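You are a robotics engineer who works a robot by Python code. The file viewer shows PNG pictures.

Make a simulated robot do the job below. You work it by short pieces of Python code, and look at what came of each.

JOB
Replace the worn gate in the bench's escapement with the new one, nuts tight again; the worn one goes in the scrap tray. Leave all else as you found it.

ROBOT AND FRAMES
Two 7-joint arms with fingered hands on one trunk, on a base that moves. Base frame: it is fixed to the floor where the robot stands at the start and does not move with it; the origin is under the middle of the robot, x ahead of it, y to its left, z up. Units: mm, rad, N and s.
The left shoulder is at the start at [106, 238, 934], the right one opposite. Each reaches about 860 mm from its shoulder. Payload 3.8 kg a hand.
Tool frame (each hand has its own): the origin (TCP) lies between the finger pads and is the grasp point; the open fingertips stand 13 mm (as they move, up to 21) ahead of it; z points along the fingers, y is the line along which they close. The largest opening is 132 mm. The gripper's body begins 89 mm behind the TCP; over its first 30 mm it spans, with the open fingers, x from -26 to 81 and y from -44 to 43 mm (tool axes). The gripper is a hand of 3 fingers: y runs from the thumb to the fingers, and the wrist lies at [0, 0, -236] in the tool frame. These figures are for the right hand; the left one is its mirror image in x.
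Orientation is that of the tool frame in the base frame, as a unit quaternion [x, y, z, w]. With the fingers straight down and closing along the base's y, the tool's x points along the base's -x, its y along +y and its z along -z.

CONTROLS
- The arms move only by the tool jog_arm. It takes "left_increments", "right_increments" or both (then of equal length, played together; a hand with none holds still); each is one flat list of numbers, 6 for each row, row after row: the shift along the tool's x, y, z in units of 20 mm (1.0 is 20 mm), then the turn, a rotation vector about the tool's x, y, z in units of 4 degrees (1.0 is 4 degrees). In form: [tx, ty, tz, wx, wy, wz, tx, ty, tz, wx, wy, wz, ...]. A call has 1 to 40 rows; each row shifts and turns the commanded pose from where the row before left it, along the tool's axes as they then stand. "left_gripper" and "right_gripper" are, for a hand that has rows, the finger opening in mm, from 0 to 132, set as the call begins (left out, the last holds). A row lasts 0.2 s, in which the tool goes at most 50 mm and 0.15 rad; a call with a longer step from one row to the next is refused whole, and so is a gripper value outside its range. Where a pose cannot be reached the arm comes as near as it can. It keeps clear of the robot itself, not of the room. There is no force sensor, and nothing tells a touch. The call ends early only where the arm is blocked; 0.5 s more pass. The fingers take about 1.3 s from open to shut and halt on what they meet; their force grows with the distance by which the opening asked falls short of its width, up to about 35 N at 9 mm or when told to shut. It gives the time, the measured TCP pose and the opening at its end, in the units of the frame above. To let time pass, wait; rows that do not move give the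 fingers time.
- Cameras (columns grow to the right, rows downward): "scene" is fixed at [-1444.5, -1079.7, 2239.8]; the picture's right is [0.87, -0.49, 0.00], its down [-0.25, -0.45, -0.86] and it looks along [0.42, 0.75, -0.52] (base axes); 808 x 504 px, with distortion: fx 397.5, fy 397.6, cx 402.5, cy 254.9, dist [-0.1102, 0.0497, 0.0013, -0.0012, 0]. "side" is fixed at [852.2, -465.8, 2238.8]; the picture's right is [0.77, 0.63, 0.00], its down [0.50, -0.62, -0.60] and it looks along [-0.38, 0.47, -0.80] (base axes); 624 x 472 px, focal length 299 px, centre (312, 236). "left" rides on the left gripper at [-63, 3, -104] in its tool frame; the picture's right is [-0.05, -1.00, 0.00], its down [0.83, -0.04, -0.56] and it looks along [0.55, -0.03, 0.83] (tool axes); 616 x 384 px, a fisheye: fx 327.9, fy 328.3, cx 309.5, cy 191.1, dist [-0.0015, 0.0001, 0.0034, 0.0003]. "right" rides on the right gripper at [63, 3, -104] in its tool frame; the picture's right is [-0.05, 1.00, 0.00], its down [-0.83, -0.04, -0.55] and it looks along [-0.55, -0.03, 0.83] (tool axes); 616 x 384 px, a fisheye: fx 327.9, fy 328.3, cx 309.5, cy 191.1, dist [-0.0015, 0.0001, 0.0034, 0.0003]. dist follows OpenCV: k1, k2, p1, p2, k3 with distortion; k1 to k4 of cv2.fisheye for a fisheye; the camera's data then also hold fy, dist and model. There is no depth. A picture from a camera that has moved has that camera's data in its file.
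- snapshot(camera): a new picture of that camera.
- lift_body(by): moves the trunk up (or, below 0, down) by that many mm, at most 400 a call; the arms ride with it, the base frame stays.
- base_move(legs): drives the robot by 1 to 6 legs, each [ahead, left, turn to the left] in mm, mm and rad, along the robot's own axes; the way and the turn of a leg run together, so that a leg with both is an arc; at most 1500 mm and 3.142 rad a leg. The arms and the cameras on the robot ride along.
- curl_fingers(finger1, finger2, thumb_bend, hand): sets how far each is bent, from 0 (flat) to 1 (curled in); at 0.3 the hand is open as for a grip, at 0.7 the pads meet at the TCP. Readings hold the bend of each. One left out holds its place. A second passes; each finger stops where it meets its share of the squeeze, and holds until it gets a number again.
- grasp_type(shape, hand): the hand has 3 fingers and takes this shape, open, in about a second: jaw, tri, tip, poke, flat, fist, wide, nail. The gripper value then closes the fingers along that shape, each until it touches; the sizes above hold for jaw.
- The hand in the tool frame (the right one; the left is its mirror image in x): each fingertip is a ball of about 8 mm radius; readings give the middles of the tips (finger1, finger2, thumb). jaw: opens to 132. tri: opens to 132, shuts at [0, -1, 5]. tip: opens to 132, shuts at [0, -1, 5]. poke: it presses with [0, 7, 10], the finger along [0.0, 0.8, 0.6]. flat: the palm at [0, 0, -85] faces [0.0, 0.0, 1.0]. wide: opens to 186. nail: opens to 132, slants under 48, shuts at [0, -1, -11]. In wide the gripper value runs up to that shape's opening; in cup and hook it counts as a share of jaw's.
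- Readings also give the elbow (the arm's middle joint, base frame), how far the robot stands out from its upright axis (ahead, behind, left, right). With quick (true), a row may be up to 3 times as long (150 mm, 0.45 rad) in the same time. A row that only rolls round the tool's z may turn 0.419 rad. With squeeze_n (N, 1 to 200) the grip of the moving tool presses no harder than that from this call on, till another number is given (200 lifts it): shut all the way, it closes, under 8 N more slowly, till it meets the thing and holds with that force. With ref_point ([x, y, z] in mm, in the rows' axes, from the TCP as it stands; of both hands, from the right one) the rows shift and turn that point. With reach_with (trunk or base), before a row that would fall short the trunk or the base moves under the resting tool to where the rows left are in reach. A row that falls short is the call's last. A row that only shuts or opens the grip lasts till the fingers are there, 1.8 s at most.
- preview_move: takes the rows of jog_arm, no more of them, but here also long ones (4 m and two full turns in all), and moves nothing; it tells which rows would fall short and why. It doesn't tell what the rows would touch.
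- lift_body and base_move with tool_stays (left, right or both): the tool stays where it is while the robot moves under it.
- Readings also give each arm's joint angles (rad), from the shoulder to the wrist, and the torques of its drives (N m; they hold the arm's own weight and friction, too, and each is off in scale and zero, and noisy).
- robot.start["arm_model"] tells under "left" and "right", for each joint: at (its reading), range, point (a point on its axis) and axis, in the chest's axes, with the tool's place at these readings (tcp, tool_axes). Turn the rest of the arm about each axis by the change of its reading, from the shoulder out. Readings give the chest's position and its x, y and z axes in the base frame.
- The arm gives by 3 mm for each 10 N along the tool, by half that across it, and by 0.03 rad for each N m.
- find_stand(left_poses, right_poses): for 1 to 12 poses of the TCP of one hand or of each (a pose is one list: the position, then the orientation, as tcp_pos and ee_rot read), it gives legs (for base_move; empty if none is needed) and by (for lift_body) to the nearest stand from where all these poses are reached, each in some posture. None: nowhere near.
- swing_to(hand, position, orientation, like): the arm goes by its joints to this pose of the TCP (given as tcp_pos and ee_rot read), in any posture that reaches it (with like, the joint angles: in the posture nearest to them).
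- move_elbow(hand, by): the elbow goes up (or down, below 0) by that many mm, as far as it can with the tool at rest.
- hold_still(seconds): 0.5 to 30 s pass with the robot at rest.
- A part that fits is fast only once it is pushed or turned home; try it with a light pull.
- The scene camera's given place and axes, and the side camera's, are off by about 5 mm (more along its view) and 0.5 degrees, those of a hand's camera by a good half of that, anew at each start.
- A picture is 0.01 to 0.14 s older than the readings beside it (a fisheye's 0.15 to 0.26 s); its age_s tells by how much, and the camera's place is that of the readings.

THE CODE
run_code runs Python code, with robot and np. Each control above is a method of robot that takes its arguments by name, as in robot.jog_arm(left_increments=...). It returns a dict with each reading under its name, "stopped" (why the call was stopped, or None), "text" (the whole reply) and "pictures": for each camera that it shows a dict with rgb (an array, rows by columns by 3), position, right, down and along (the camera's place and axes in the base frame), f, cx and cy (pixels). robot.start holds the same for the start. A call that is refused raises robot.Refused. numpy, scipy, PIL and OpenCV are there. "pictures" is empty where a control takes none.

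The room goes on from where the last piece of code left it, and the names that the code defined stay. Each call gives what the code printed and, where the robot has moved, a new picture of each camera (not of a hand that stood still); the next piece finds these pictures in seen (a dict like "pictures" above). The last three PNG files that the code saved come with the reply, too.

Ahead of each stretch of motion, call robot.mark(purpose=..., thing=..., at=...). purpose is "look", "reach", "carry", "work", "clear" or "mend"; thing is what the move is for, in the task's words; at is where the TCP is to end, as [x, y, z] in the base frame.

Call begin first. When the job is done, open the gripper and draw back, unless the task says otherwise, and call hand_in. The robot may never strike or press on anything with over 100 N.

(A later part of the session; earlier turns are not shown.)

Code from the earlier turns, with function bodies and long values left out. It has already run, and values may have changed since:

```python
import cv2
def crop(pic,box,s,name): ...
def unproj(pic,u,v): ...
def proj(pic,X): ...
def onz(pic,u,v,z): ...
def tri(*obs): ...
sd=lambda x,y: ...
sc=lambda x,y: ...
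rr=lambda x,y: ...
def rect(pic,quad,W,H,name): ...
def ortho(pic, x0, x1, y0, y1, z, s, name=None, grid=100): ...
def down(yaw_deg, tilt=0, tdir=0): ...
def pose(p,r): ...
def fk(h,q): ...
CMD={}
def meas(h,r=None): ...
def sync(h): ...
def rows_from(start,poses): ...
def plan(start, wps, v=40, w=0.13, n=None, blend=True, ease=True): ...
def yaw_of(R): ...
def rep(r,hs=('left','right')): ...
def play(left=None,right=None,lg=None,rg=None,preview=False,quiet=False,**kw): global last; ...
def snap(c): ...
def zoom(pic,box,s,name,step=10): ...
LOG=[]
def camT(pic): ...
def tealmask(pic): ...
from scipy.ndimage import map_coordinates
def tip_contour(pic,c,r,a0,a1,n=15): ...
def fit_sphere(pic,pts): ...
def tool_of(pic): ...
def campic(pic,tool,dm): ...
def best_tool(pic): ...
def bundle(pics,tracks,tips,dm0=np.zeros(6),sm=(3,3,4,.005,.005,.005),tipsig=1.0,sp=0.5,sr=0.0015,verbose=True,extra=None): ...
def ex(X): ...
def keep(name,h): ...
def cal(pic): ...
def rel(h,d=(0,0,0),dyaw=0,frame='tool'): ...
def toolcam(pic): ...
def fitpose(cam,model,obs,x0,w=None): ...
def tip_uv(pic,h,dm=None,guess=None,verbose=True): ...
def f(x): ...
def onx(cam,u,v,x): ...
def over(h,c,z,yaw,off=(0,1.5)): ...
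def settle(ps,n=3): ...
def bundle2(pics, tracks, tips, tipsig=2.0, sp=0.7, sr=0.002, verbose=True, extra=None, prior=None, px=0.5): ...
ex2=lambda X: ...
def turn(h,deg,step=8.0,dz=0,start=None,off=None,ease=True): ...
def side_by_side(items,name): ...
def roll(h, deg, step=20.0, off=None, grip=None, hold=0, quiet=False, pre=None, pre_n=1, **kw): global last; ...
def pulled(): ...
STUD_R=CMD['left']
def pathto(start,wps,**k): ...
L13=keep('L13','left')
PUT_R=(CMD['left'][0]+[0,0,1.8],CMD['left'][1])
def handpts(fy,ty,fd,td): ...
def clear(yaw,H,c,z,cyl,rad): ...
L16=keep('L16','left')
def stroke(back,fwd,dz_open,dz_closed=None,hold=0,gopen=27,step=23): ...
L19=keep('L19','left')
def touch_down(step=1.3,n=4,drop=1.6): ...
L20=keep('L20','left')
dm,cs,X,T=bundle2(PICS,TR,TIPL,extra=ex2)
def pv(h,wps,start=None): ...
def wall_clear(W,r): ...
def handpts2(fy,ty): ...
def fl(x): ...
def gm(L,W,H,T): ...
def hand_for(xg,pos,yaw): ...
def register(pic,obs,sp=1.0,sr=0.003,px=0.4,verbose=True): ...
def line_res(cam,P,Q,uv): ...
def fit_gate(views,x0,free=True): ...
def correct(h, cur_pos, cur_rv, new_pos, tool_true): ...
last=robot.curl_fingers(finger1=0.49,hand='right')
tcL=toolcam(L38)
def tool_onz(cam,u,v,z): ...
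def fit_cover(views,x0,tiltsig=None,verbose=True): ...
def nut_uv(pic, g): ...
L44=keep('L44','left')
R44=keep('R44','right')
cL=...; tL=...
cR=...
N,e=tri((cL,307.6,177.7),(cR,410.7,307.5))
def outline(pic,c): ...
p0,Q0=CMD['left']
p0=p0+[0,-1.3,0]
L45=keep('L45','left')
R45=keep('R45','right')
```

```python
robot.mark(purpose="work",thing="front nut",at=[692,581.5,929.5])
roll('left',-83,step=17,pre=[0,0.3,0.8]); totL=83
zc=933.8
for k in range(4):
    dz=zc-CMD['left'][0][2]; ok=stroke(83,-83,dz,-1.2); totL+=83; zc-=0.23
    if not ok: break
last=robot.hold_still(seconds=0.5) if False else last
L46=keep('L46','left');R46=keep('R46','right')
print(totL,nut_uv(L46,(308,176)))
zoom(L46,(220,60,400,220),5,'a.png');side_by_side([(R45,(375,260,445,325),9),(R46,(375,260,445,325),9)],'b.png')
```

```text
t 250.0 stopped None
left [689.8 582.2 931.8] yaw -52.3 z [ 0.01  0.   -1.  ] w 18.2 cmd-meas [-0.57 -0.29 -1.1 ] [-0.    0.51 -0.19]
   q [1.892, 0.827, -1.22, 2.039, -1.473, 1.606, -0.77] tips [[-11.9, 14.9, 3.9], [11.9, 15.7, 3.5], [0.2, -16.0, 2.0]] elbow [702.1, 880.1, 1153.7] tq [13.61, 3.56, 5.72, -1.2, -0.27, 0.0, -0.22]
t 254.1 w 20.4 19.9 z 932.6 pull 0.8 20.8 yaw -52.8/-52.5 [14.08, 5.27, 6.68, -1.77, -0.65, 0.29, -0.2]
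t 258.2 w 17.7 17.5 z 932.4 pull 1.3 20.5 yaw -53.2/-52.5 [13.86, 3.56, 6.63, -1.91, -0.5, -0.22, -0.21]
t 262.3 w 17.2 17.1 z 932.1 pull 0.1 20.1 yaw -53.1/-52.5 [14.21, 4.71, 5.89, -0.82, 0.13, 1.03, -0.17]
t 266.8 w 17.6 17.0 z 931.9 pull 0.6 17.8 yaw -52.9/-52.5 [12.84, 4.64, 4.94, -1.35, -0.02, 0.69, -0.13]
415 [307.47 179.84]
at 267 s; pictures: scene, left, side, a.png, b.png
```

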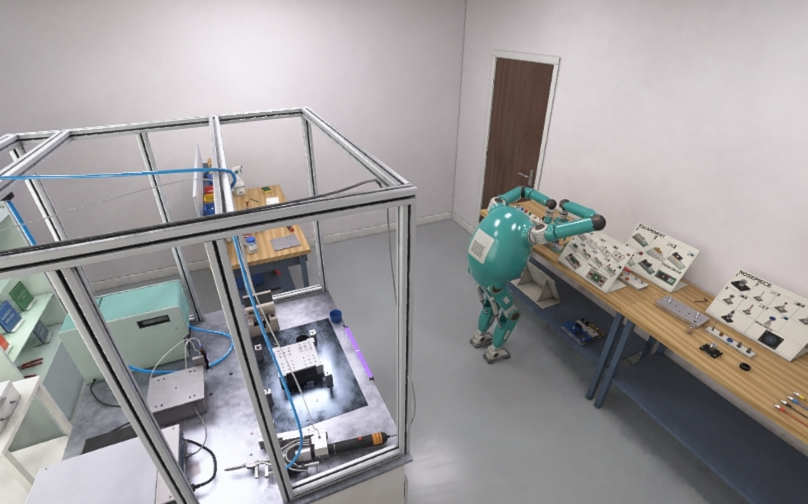

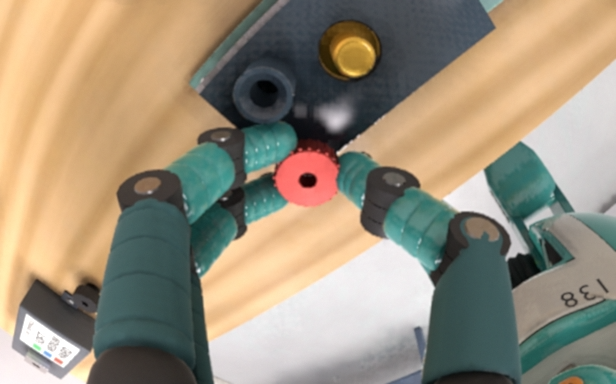

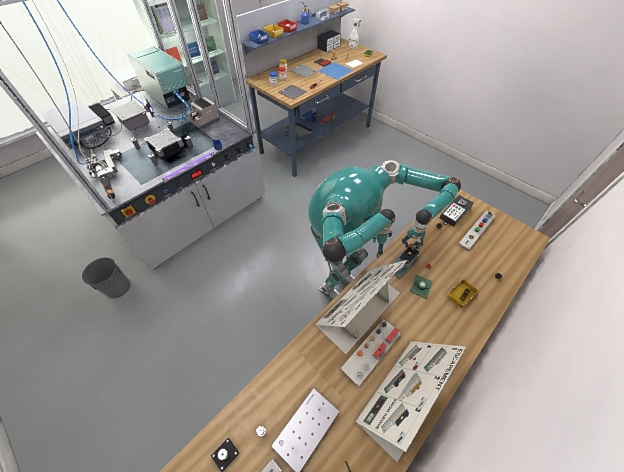

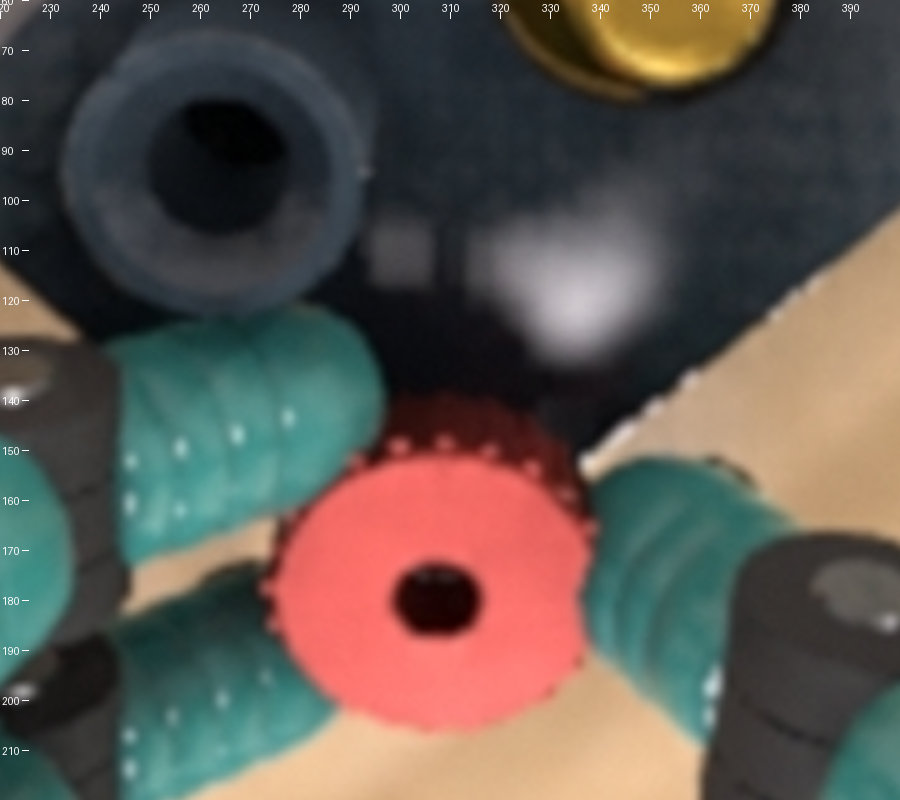

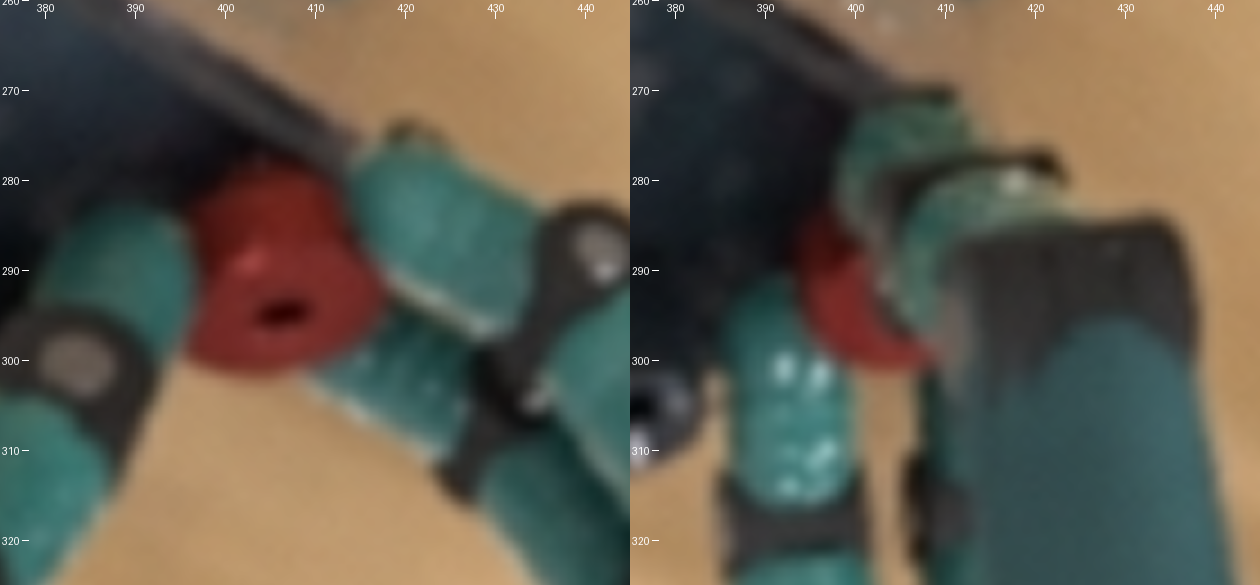

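```python
def stroke2(back,fwd,pre,step=23,gopen=27,hold=0):
    r=roll('left',back,step=23,grip=gopen,pre=pre,quiet=True)
    if r['stopped']: return False
    r=play(left=[CMD['left']],lg=0,quiet=True); w=r['left_width']
    r=roll('left',fwd,step=step,hold=hold,quiet=True)
    print('t',r['time_s'],'w',w,r['left_width'],'z %.1f'%CMD['left'][0][2],'pull %.1f %.1f'%pulled(),'yaw %.1f/%.1f'%(yaw_of(meas('left')[1]),yaw_of(CMD['left'][1])),r['left_joint torques'])
    return not r['stopped']
zc=932.9; first=True
while totL<1950:
    amp=83 if totL<900 else 81
    back=amp if not (900<=totL<983) else 82
    if not stroke2(back,-amp,[0,0.8 if first else 0,zc-CMD['left'][0][2]],step=23 if totL<1400 else 15): break
    totL+=amp; zc=max(zc-0.23,929.6); first=False
    if abs(last['left_joint torques'][6]+0.16)>0.14: break
print(totL)
L47=keep('L47','left');R47=keep('R47','right')
side_by_side([(L16,(220,60,400,220),3.8),(L47,(220,60,400,220),3.8)],'a.png')
```

```text
t 270.7 w 17.7 18.2 z 932.9 pull 2.1 20.5 yaw -53.1/-52.5 [13.96, 4.72, 6.52, -0.65, 0.31, 1.03, -0.19]
t 275.6 w 18.8 18.0 z 932.7 pull 1.3 19.3 yaw -53.1/-52.5 [13.42, 4.42, 5.88, -0.62, 0.5, 0.97, -0.17]
t 280.2 w 19.0 18.5 z 932.4 pull 2.0 21.4 yaw -52.9/-52.5 [14.39, 4.14, 7.0, -0.97, 0.41, 0.21, -0.14]
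t 285.1 w 17.1 17.0 z 932.2 pull 2.1 22.4 yaw -53.0/-52.5 [15.03, 5.45, 7.37, -1.11, 0.21, 0.84, -0.21]
t 289.9 w 16.9 16.9 z 932.0 pull 1.2 21.3 yaw -53.1/-52.5 [14.24, 4.12, 7.06, -0.81, 0.47, 0.57, -0.18]
t 294.5 w 19.0 18.0 z 931.7 pull 3.2 21.1 yaw -53.1/-52.5 [14.17, 4.61, 6.9, -0.31, 0.56, 0.34, -0.19]
t 299.1 w 17.7 17.9 z 931.5 pull 0.8 18.5 yaw -52.0/-51.5 [12.85, 4.2, 5.63, -0.04, 0.75, 1.1, -0.15]
t 303.8 w 18.8 18.2 z 931.3 pull 2.1 19.6 yaw -52.2/-51.5 [13.68, 5.02, 5.97, -0.75, 0.14, 0.89, -0.2]
t 308.9 w 19.8 18.5 z 931.1 pull 1.5 19.2 yaw -52.2/-51.5 [13.23, 4.93, 5.93, -0.62, 0.37, 0.63, -0.13]
t 313.5 w 20.8 20.7 z 930.8 pull 0.8 19.2 yaw -52.1/-51.5 [13.19, 4.31, 5.98, -0.25, 0.48, 0.61, -0.19]
t 317.8 w 23.2 21.7 z 930.6 pull 1.2 22.1 yaw -51.8/-51.5 [14.89, 3.88, 7.19, -1.58, 0.07, 0.13, -0.2]
t 322.1 w 22.3 20.7 z 930.4 pull 2.5 21.2 yaw -52.0/-51.5 [14.27, 4.64, 6.91, -0.78, 0.27, 0.88, -0.17]
t 326.4 w 22.8 21.5 z 930.1 pull 0.9 21.0 yaw -52.0/-51.5 [14.28, 5.01, 6.73, -1.1, 0.25, 1.02, -0.22]
t 331.0 w 23.9 21.6 z 929.9 pull 0.4 20.3 yaw -52.0/-51.5 [13.86, 4.22, 6.47, -0.65, 0.57, 0.89, -0.37]
1561
at 331 s; pictures: scene, left, side, a.png
```

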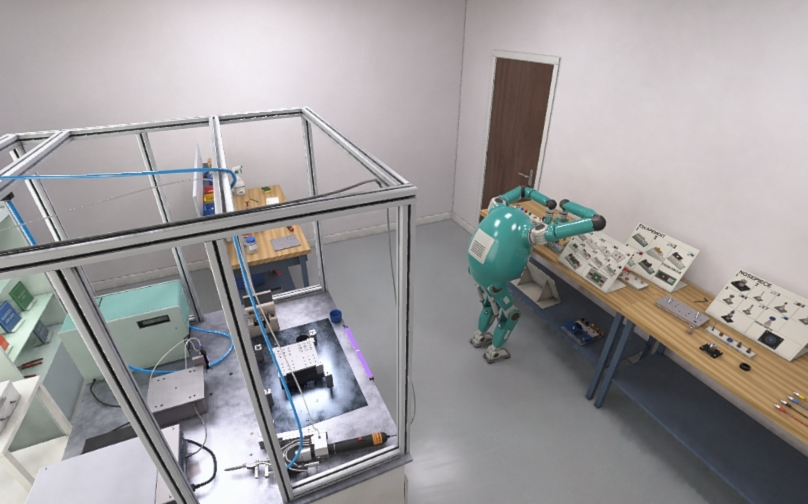

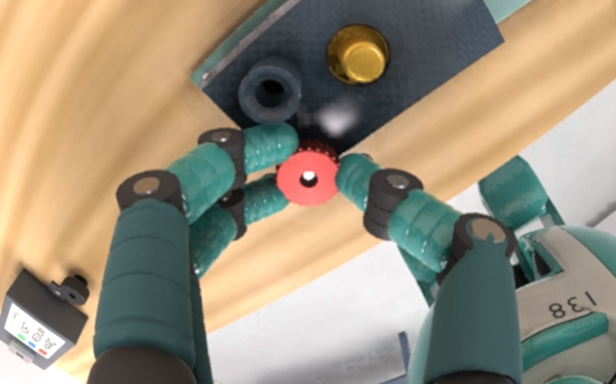

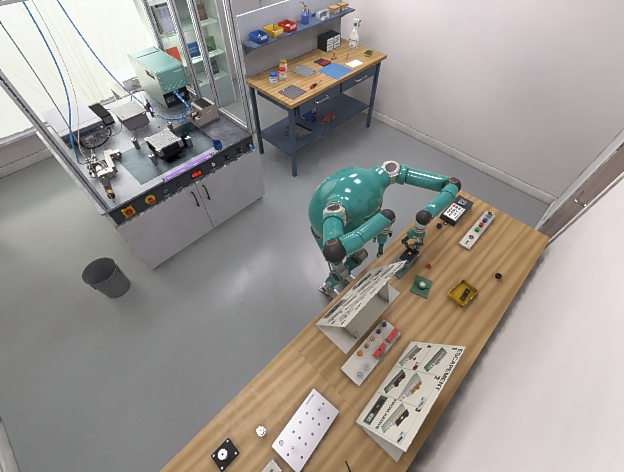

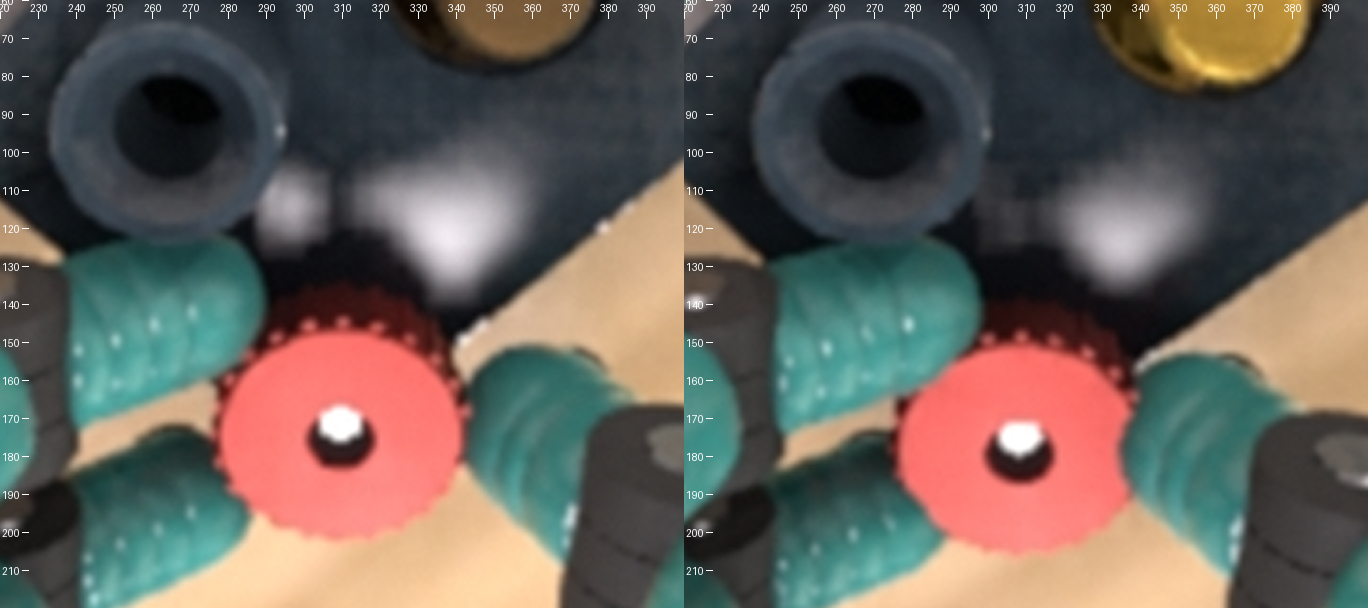

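```python
roll('left',78,step=23,grip=27,pre=[0.3,0.3,-0.3],quiet=True)
play(left=settle([CMD['left']],2),lg=0)
L48=keep('L48','left'); seq=[L48]
for k in range(4):
    roll('left',-12,step=8,hold=1,quiet=True)
    print('yaw %.1f/%.1f'%(yaw_of(meas('left')[1]),yaw_of(CMD['left'][1])),last['left_width'],last['left_fingertips'],last['left_joint torques'])
    seq.append(keep('t','left'))
    if abs(last['left_joint torques'][6]+0.16)>0.7: break
side_by_side([(p,(265,125,355,215),4.5) for p in seq[:3]],'a.png')
if len(seq)>3: side_by_side([(p,(265,125,355,215),4.5) for p in seq[3:]],'b.png')
```

```text
t 334.1 stopped None
left [692.8 583.  928.8] yaw 26.5 z [-0.  0. -1.] w 22.3 cmd-meas [-0.54 -0.62  0.81] [-0.22 -0.05  0.01]
   q [1.941, 0.845, -1.269, 2.026, -1.445, 1.566, 0.586] tips [[-11.8, 14.0, 4.7], [12.5, 16.8, 4.0], [0.5, -16.4, 2.3]] elbow [699.6, 881.2, 1165.4] tq [14.06, 3.08, 6.18, -0.81, 0.55, 0.09, -0.23]
yaw 14.5/14.5 22.8 [[-12.6, 14.9, 4.3], [12.5, 16.8, 4.0], [0.5, -16.4, 2.3]] [14.64, 4.56, 6.4, -0.62, 0.68, 0.67, -0.34]
yaw 2.3/2.5 22.9 [[-12.6, 14.9, 4.3], [11.1, 15.6, 3.5], [0.5, -16.4, 2.3]] [14.25, 5.05, 6.7, -0.35, 0.4, 0.91, -0.44]
yaw -9.6/-9.5 22.8 [[-11.9, 13.9, 2.6], [11.1, 15.6, 3.5], [0.5, -16.4, 2.3]] [13.54, 3.73, 6.0, -0.58, 0.61, 0.69, -0.44]
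yaw -21.6/-21.5 22.9 [[-11.9, 13.9, 2.6], [11.1, 15.6, 3.5], [0.5, -16.4, 2.3]] [14.69, 4.4, 5.85, -0.58, 0.62, 1.15, -0.39]
at 338 s; pictures: scene, left, side, a.png, b.png
```

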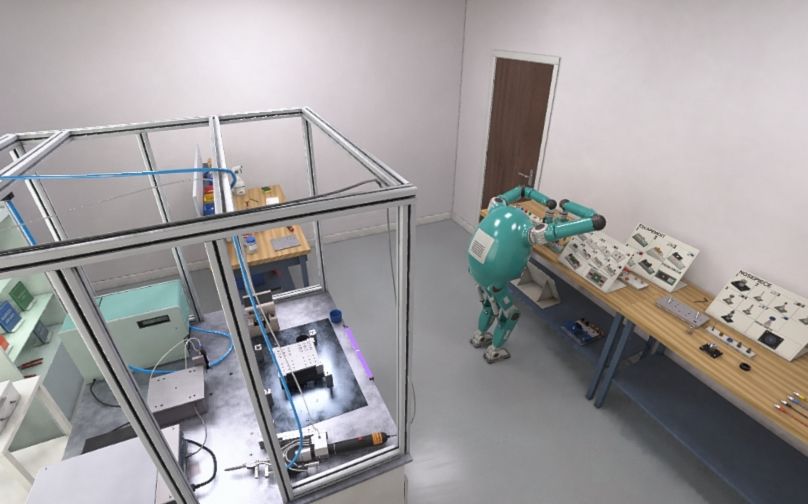

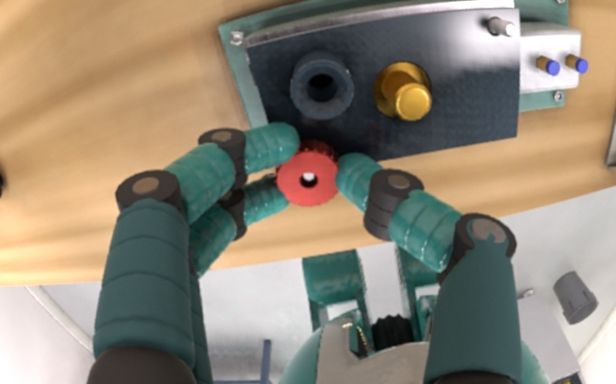

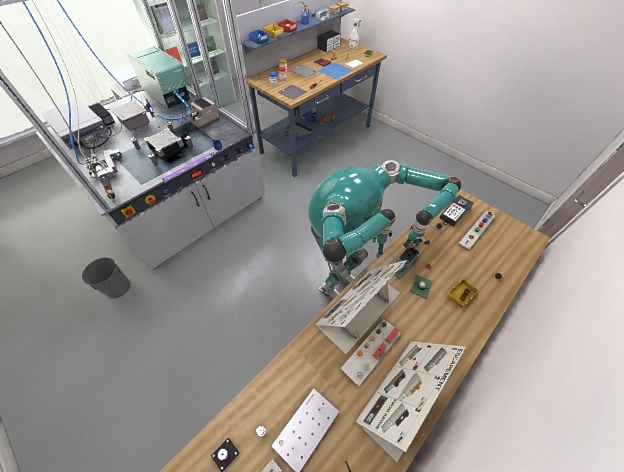

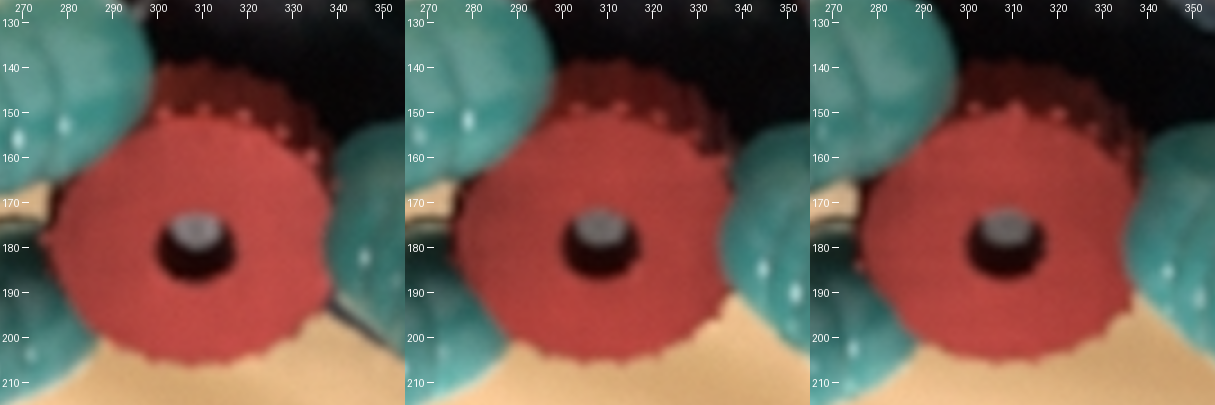

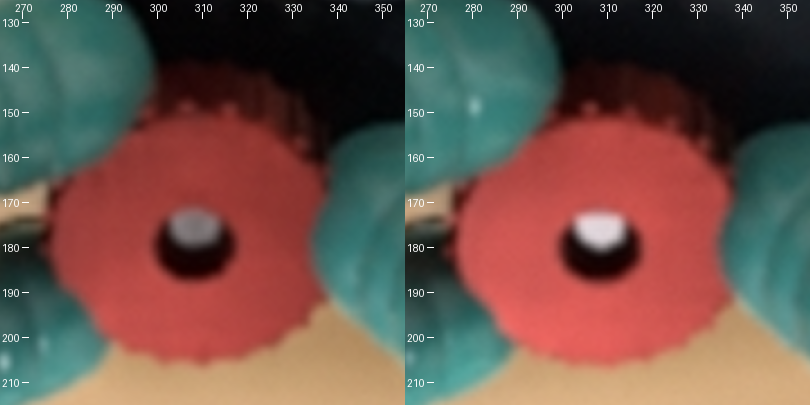

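```python
roll('left',42,step=23,grip=27,pre=[0,0,2.6],quiet=True)
play(left=settle([CMD['left']],2),lg=0)
seq=[keep('t','left')]
for k in range(3):
    roll('left',-10,step=7,hold=1,quiet=True)
    print('yaw %.1f/%.1f'%(yaw_of(meas('left')[1]),yaw_of(CMD['left'][1])),last['left_width'],last['left_fingertips'],last['left_joint torques'])
    seq.append(keep('t','left'))
    if abs(last['left_joint torques'][6]+0.16)>0.75: break
side_by_side([(p,(270,125,346,210),4.5) for p in seq],'a.png')
```

```text
t 340.4 stopped None
left [692.  582.8 931.8] yaw 19.9 z [ 0.  0. -1.] w 22.5 cmd-meas [ 0.05 -0.51  0.41] [-0.04  0.23  0.58]
   q [1.939, 0.843, -1.264, 2.028, -1.445, 1.569, 0.48] tips [[-11.9, 14.9, 4.2], [11.7, 17.0, 4.8], [0.0, -15.6, 2.3]] elbow [701.9, 880.6, 1163.3] tq [13.71, 4.44, 5.61, -1.17, 0.21, 0.26, -0.12]
yaw 10.7/10.5 22.7 [[-11.6, 14.5, 4.0], [11.7, 17.0, 4.8], [-0.1, -15.4, 1.2]] [12.32, 3.05, 4.92, -0.48, 0.69, 0.71, -0.39]
yaw 0.6/0.5 21.1 [[-12.0, 12.1, 2.6], [11.4, 15.9, 2.7], [0.5, -10.5, -0.8]] [10.78, 2.43, 4.14, 0.28, 0.75, -0.19, -0.49]
yaw -9.2/-9.5 20.7 [[-12.0, 12.1, 2.6], [12.1, 13.4, 3.0], [0.5, -10.5, -0.8]] [10.1, 2.37, 3.61, 0.4, 0.6, -0.29, -0.51]
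at 343 s; pictures: scene, left, side, a.png
```

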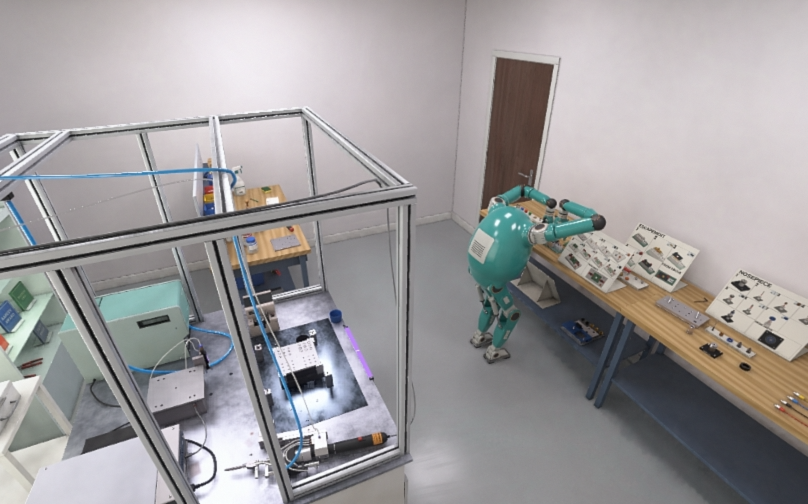

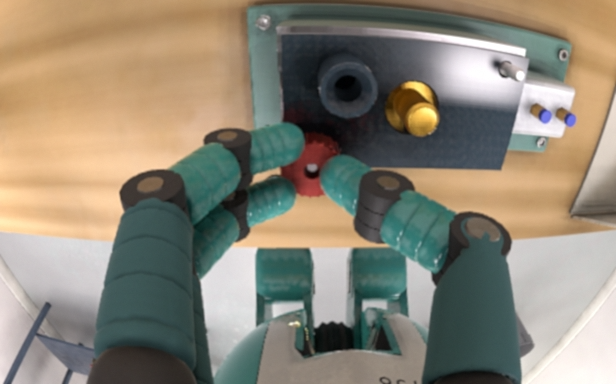

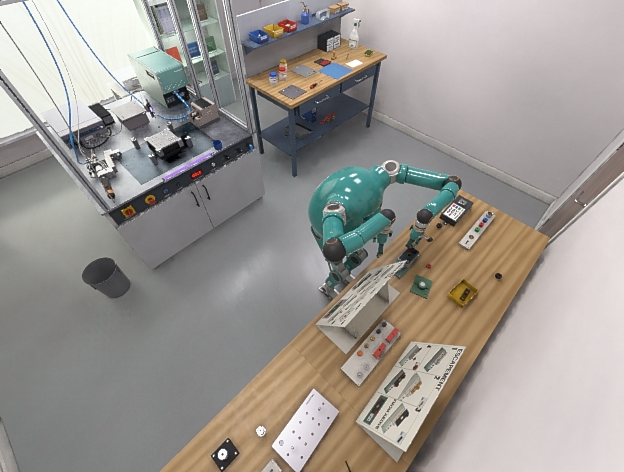

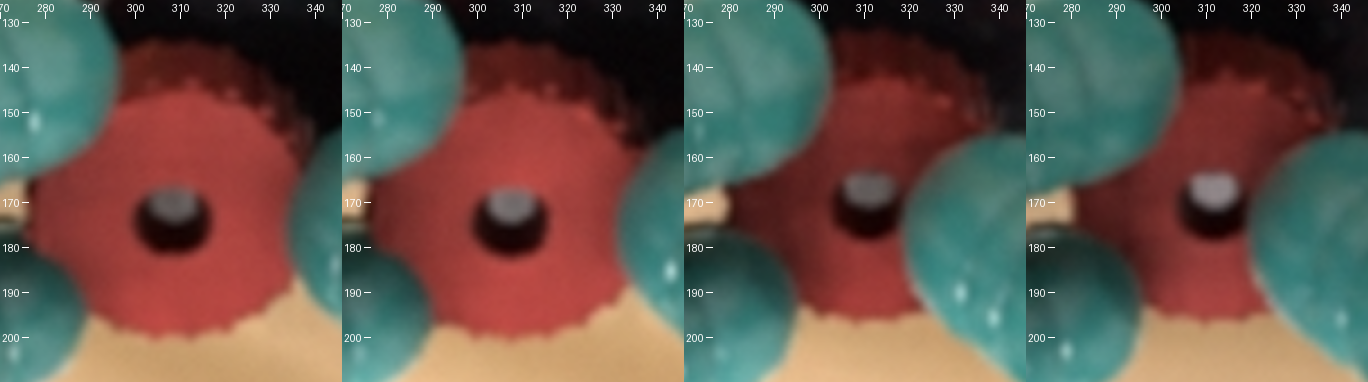

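```python
roll('left',35,step=15,grip=28,pre=[0,0,0.0],pre_n=2,quiet=True)
r=play(left=settle([rel('left',(0,0,3.4))],3))
L49=keep('L49','left');R49=keep('R49','right')
def nut_fit(pic,g,R=12.1):
    # top-face centre from the bore's outline and the width of the head
    return None
side_by_side([(L49,(255,115,365,220),8)],'a.png');zoom(R49,(375,260,445,325),9,'b.png')
print(proj(tcL,[[0,2.2,-1],[0,2.2,-2],[1,2.2,-1]]))
```

```text
t 346.4 stopped None
left [692.9 584.4 929.4] yaw 25.1 z [ 0.  0. -1.] w 29.3 cmd-meas [-0.67 -2.03 -0.59] [0.   0.   0.43]
   q [1.944, 0.848, -1.272, 2.03, -1.442, 1.56, 0.562] tips [[-12.5, 22.1, 4.8], [12.1, 22.1, 5.5], [-0.9, -23.3, 4.6]] elbow [700.7, 881.0, 1167.8] tq [14.11, 4.1, 6.16, -1.19, 0.11, 0.19, -0.14]
[[308.44 176.62]
 [308.44 178.02]
 [308.31 178.91]]
at 346 s; pictures: scene, left, side, a.png, b.png
```

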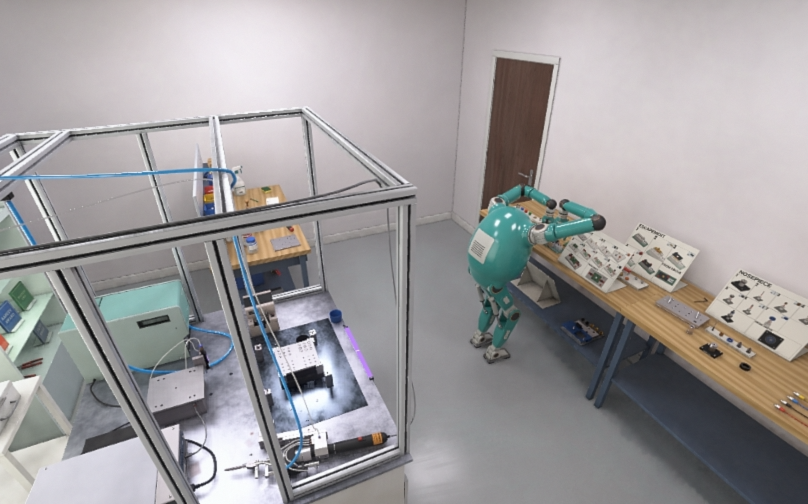

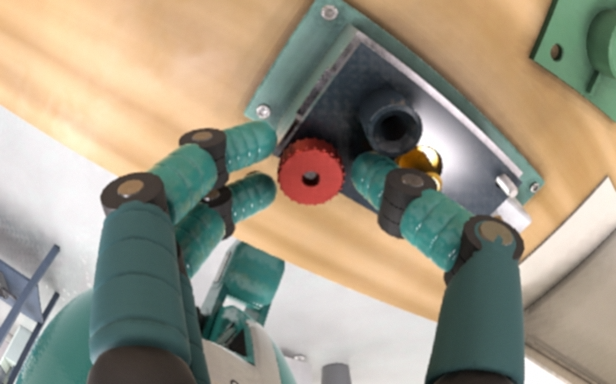

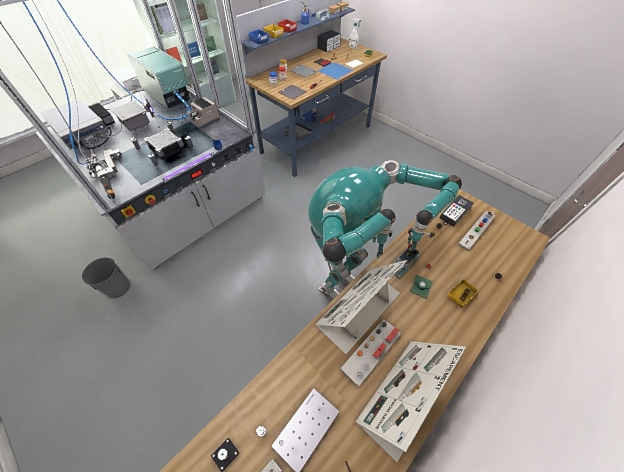

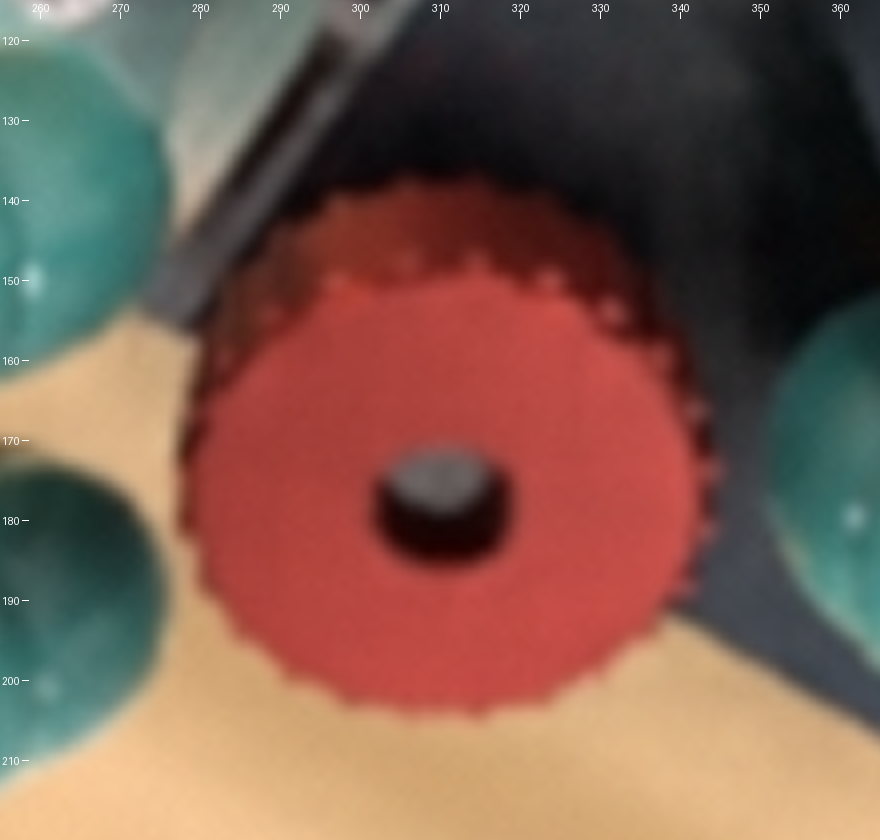

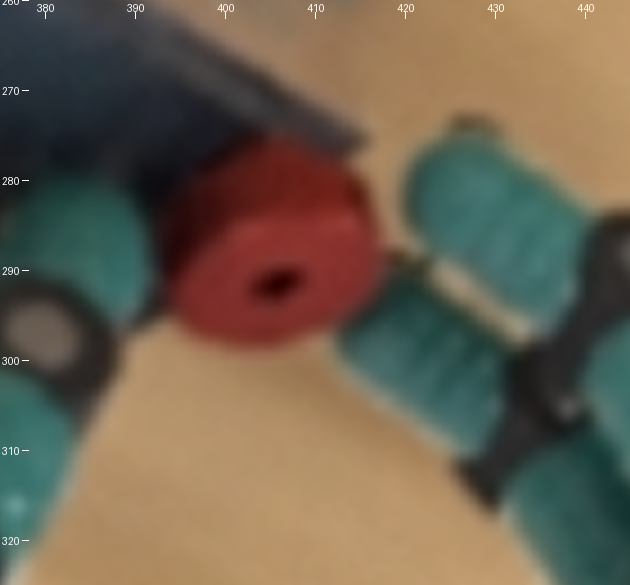

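```python
def knurl(pic):
    # phase of the knurl ridges along the far rim, in degrees (mod 15), + = anticlockwise seen from above
    im=pic['rgb'].astype(np.float32); red=(im[...,0]-0.5*(im[...,1]+im[...,2]))/(im.sum(2)/3+15)
    best=None
    c=nut_c(pic); P0=tool_onz(tcL,*c,-1.5); an=np.radians(np.arange(-42,42,0.5)); out=[]
    for r_ in (12.2,12.5,12.8):
        W=P0+np.stack([r_*np.cos(an),r_*np.sin(an),0*an],1); uv=proj(tcL,W); pr=map_coordinates(im[...,1]+im[...,2],[uv[:,1],uv[:,0]],order=3); pr=pr-np.polyval(np.polyfit(an,pr,3),an)
        out.append(-(pr*np.exp(1j*24*an)*np.hanning(len(an))).sum())
    z=sum(out); return (-np.degrees(np.angle(z))/24)%15,abs(z)
def nut_c(pic):
    im=pic['rgb'].astype(float); red=(im[...,0]-0.5*(im[...,1]+im[...,2])); u0,v0=309,177
    for it in range(4):
        w=red[v0-14:v0+15,u0-14:u0+15]; top=np.percentile(w,75); m=np.clip((top*0.7-w)/(top*0.3),0,1); yy,xx=np.mgrid[-14:15,-14:15]; m*=(np.hypot(xx,yy)<12.5)
        u=u0+(m*xx).sum()/m.sum(); v=v0+(m*yy).sum()/m.sum(); u0,v0=int(round(u)),int(round(v))
    return np.array([u,v])
def world_phase(pic):
    ph,a=knurl(pic); return (ph+yaw_of(best_tool(pic)[1]))%15,a
print('history',[(n,round(yaw_of(best_tool(p)[1]),1),round(world_phase(p)[0],1),int(world_phase(p)[1])) for n,p in LOG if p['h']=='left' and (n in('L16','L17','L47','L48','L49','t'))])
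play(left=[rel('left',(1.1,-0.6,1.8))],quiet=True)
play(left=settle([CMD['left']],2),lg=0)
seq=[keep('t2','left')]; print(nut_c(seq[0]),world_phase(seq[0]))
for k in range(4):
    roll('left',-10,step=7,hold=2,quiet=True); seq.append(keep('t2','left'))
    print('yaw %.1f/%.1f'%(yaw_of(meas('left')[1]),yaw_of(CMD['left'][1])),last['left_width'],last['left_fingertips'],last['left_joint torques'],nut_c(seq[-1]),'phase %.1f %d'%world_phase(seq[-1]))
    if abs(last['left_joint torques'][6]+0.16)>0.75: break
side_by_side([(p,(270,130,346,212),3.6) for p in seq],'a.png')
```

```text
history [('L16', np.float64(-52.1), np.float64(8.9), 1543), ('L17', np.float64(28.8), np.float64(0.4), 1836), ('L47', np.float64(-51.7), np.float64(9.3), 1036), ('L48', np.float64(26.5), np.float64(11.5), 1838), ('t', np.float64(14.5), np.float64(10.6), 2287), ('t', np.float64(2.4), np.float64(1.2), 1779), ('t', np.float64(-9.5), np.float64(11.2), 2052), ('t', np.float64(-21.5), np.float64(0.4), 971), ('t', np.float64(20.2), np.float64(0.6), 1422), ('t', np.float64(10.5), np.float64(13.4), 970), ('t', np.float64(0.5), np.float64(2.6), 728), ('t', np.float64(-9.3), np.float64(9.2), 766), ('L49', np.float64(25.3), np.float64(6.1), 1879)]
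t 348.2 stopped None
left [690.9 582.5 928.3] yaw 25.1 z [-0.  0. -1.] w 18.9 cmd-meas [ 0.59 -1.15 -1.29] [-0.11 -0.03  0.43]
   q [1.943, 0.841, -1.274, 2.03, -1.445, 1.559, 0.567] tips [[-12.2, 15.4, 5.5], [12.5, 16.0, 5.7], [-0.6, -15.7, 2.7]] elbow [700.3, 881.4, 1165.0] tq [13.64, 3.84, 5.95, -1.44, 0.13, 0.16, -0.24]
[307.48 177.72] (np.float64(5.370110638644384), np.float64(2596.678457098994))
yaw 14.8/15.5 17.1 [[-12.1, 13.6, 4.1], [11.6, 11.3, 3.4], [0.6, -12.8, 1.7]] [14.66, 5.34, 6.2, -2.04, -0.65, 0.68, -0.18] [306.91 175.48] phase 4.9 2033
yaw 5.4/5.5 16.3 [[-12.1, 13.6, 4.1], [11.7, 9.2, 2.7], [0.6, -12.8, 1.7]] [14.19, 6.06, 6.44, -2.33, -0.7, 0.82, -0.44] [307.28 174.63] phase 3.0 1576
yaw -5.0/-4.5 14.5 [[-11.4, 15.2, 3.7], [11.8, 2.2, 1.4], [-0.3, -10.8, 1.4]] [15.06, 6.1, 6.13, -2.99, -1.13, 0.99, -0.14] [304.6  171.71] phase 9.4 816
yaw -14.4/-14.5 13.9 [[-11.4, 15.2, 3.7], [12.3, 1.1, 1.0], [-0.3, -10.8, 1.4]] [15.41, 5.98, 6.43, -3.29, -1.79, 0.54, -0.49] [303.6  170.48] phase 7.6 1013
at 353 s; pictures: scene, left, side, a.png
```

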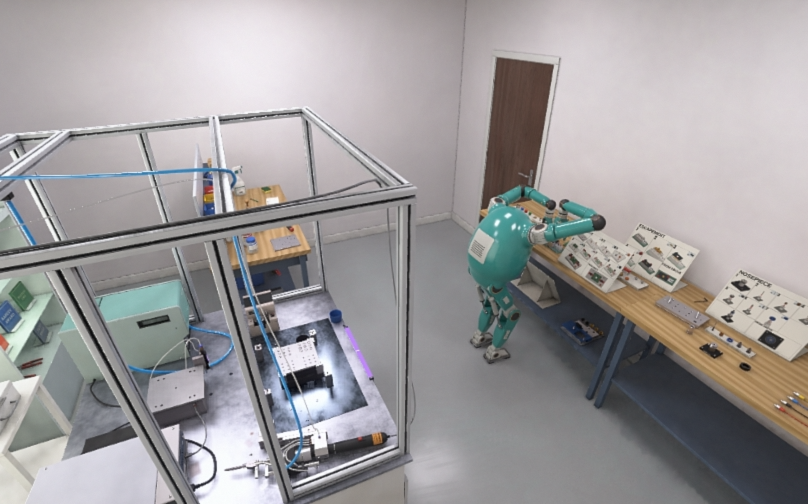

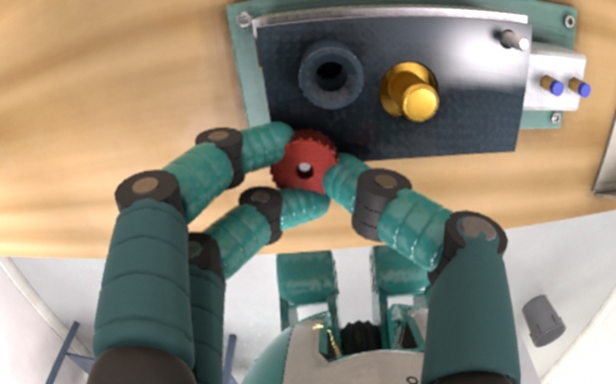

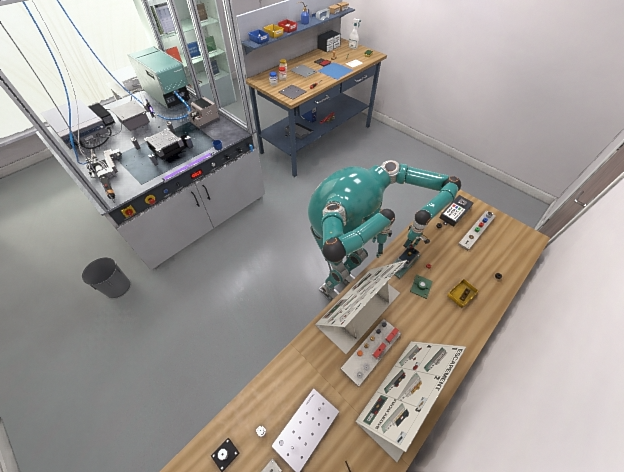

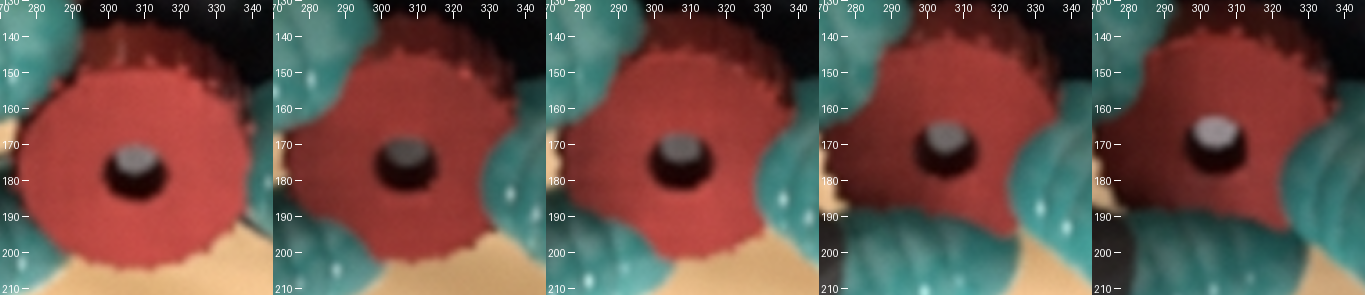

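```python
print(CMD['left'][0], yaw_of(CMD['left'][1]))
print({k:v for k,v in last.items() if k not in('pictures','text')})
print(PUT_R, STUD_R)
```

```text
[689.99 581.21 927.01] -14.500000000000007
{'stopped': None, 'time_s': 352.9, 'left_tcp_pos': [686.3, 581.9, 926.5], 'left_ee_rot': [0.125, 0.992, 0.003, 0.003], 'left_width': 13.9, 'left_shape': 'jaw', 'left_bend': [0.66, 0.74, 0.66], 'left_fingertips': [[-11.4, 15.2, 3.7], [12.3, 1.1, 1.0], [-0.3, -10.8, 1.4]], 'left_joint angles': [1.927, 0.831, -1.258, 2.046, -1.461, 1.574, -0.098], 'left_joint torques': [15.41, 5.98, 6.43, -3.29, -1.79, 0.54, -0.49], 'left_elbow': [702.7, 880.0, 1158.5], 'right_tcp_pos': [578.2, 393.6, 1023.5], 'right_ee_rot': [-0.319, 0.948, 0.004, 0.002], 'right_width': 69.9, 'right_shape': 'jaw', 'right_bend': [0.49, 0.49, 0.49], 'right_fingertips': [[11.8, 42.4, 4.6], [-12.5, 42.9, 5.1], [0.6, -44.2, 4.7]], 'right_joint angles': [2.351, 1.396, -1.417, 2.438, 2.115, -1.464, -0.789], 'right_joint torques': [9.38, 0.07, 4.36, -2.79, -0.04, 0.02, 0.08], 'right_elbow': [515.6, 100.4, 1273.4], "left joints allow a turn about the tool's z of": [2.793, -3.142], 'trunk travel left (down, up)': [-413.0, 68.0], 'robot x, y, heading': [294.3, 580.7, -0.087], 'stands out': [477.0, 280.0, 390.0, 525.0], 'chest position': [321.6, 575.1, 1115.3], 'chest axes': [[0.9247, -0.0793, -0.3723], [0.0856, 0.9963, 0.0002], [0.371, -0.032, 0.9281]]}
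(array([819.91, 570.9 , 876.3 ]), Rotation.from_matrix(array([[-0.5 , -0.87,  0.  ],
                            [-0.87,  0.5 ,  0.  ],
                            [-0.  ,  0.  , -1.  ]]))) (array([728.19, 498.21, 936.7 ]), Rotation.from_matrix(array([[ 0.94, -0.34, -0.  ],
                            [-0.34, -0.94,  0.  ],
                            [ 0.  ,  0.  , -1.  ]])))
at 353 s; pictures: none, as the robot has not moved
```

```python
robot.mark(purpose='clear',thing='front nut',at=[690,581,962])
play(left=[CMD['left']]*2,lg=32)
print(last['left_fingertips'],last['robot x, y, heading'])
play(left=settle(plan(CMD['left'],[rel('left',(0,0,38),frame='base')],v=20)))
print(last['robot x, y, heading'], last['right_tcp_pos'], CMD['left'][0])
p=keep('after_front','left'); pr=keep('after_front_R','right')
```

```text
t 354.6 stopped None
left [690.2 582.1 928.4] yaw -15.1 z [ 0.01 -0.   -1.  ] w 32.5 cmd-meas [-0.21 -0.89 -1.39] [0.04 0.34 0.56]
   q [1.925, 0.838, -1.253, 2.037, -1.457, 1.574, -0.122] tips [[-12.3, 23.9, 4.8], [12.7, 25.4, 4.6], [0.0, -24.1, 3.8]] elbow [698.9, 880.6, 1160.0] tq [13.1, 3.83, 5.31, -1.05, 0.05, -0.08, -0.17]
[[-12.3, 23.9, 4.8], [12.7, 25.4, 4.6], [0.0, -24.1, 3.8]] [294.4, 580.8, -0.087]
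t 356.2 stopped None
left [688.9 582.  965.1] yaw -14.8 z [ 0.  0. -1.] w 32.4 cmd-meas [ 1.09 -0.79 -0.09] [-0.08  0.24  0.32]
   q [1.981, 0.848, -1.204, 2.012, -1.379, 1.627, -0.129] tips [[-12.3, 23.9, 4.8], [12.7, 23.9, 4.3], [0.7, -24.9, 4.1]] elbow [696.5, 879.8, 1181.1] tq [13.65, 4.1, 6.03, -1.67, 0.06, 0.17, -0.15]
[294.4, 580.8, -0.087] [578.4, 392.8, 1025.0] [689.99 581.21 965.01]
at 356 s; pictures: scene, left, side
```

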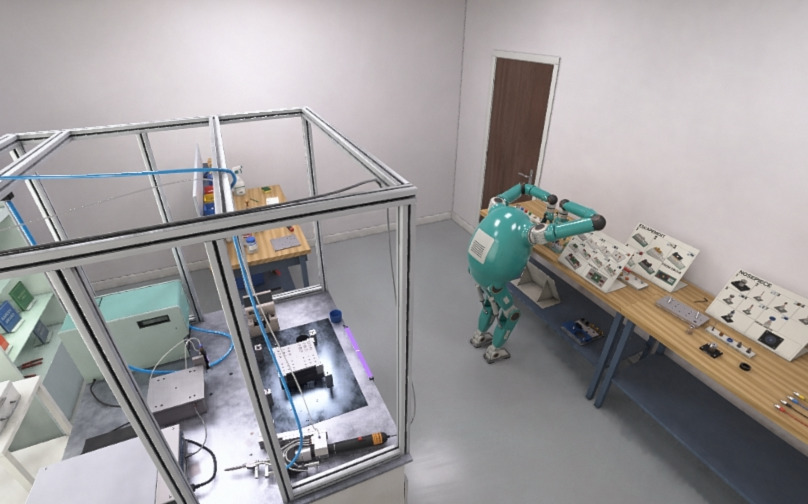

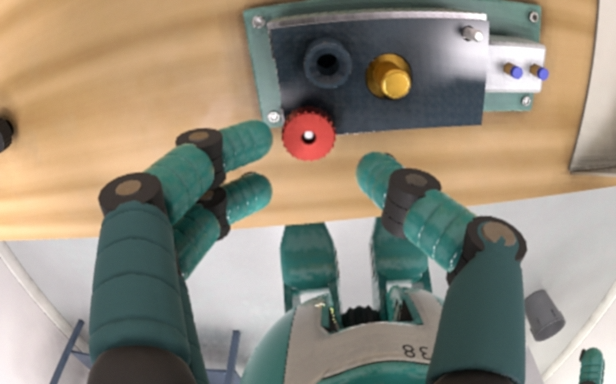

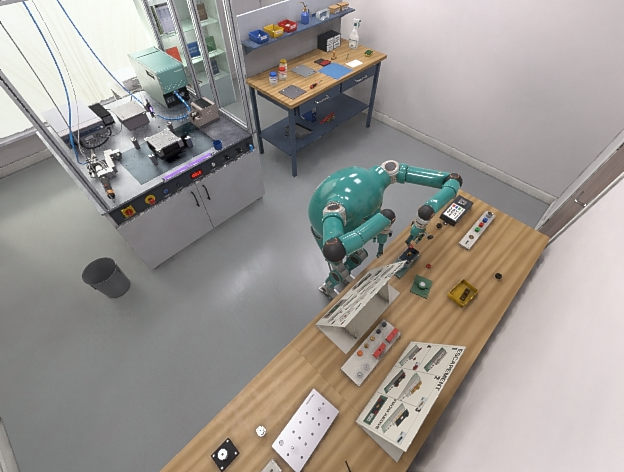

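```python
from PIL import Image
Image.fromarray(pr['rgb']).resize((1232,768),Image.LANCZOS).save('r.png')
print(X)
print([n for n,_ in LOG])
```

```text
{'nutR': array([726.36, 496.59, 929.37]), 'nutL': array([690.56, 584.11, 929.4 ]), 'peg': array([708.47, 540.3 , 927.31]), 'chole': array([708.44, 540.31, 913.47]), 'tube': array([723.13, 568.93, 933.02]), 'gcorner': array([791.73, 488.21, 862.76]), 'ghole': array([806.82, 475.93, 866.23]), 'b1': array([699.54, 443.04, 908.09]), 'b2': array([701.39, 462.83, 908.09]), 'basecorner': array([675.97, 617.35, 867.15]), 'ccorner': array([674.98, 489.23, 913.42]), 'cc2': array([742.4 , 591.3 , 913.53]), 'pin': array([705.79, 514.34, 906.86]), 'studR': array([726.58, 496.75, 925.66]), 'w1': array([735.27, 481.8 , 907.88]), 'w2': array([745.11, 593.29, 908.74])}
['G2', 'G3', 'G4', 'G5', 'G6', 'L1', 'R1', 'L2', 'R2', 'L3', 'R3', 'L4', 'L5', 'R5', 'L6', 'R6', 'L7', 'L8', 'L9', 'L10', 'L11', 'R11', 'L12', 'R12', 'L13', 'R13', 'L14', 'L15', 'R15', 'L16', 'L17', 'L18', 'R18', 'L19', 'R19', 'L20', 'L21', 'L22', 'R22', 'L23', 'R23', 'L24', 'R24', 'L25', 'R25', 'L26', 'L27', 'R27', 'L28', 'L29', 'R29', 'L30', 'L31', 'R31', 'L32', 'R32', 'L33', 'R33', 'L34', 'R34', 'L35', 'R35', 'L36', 'R36', 'L37', 'R37', 'L38', 'R38', 'L39', 'L40', 'R40', 'L41', 'R41', 'L42', 'R42', 'L43', 'R43', 'L44', 'R44', 'L45', 'R45', 'L46', 'R46', 'L47', 'R47', 'L48', 't', 't', 't', 't', 't', 't', 't', 't', 'L49', 'R49', 't2', 't2', 't2', 't2', 't2', 'after_front', 'after_front_R']
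at 356 s; pictures: r.png
```

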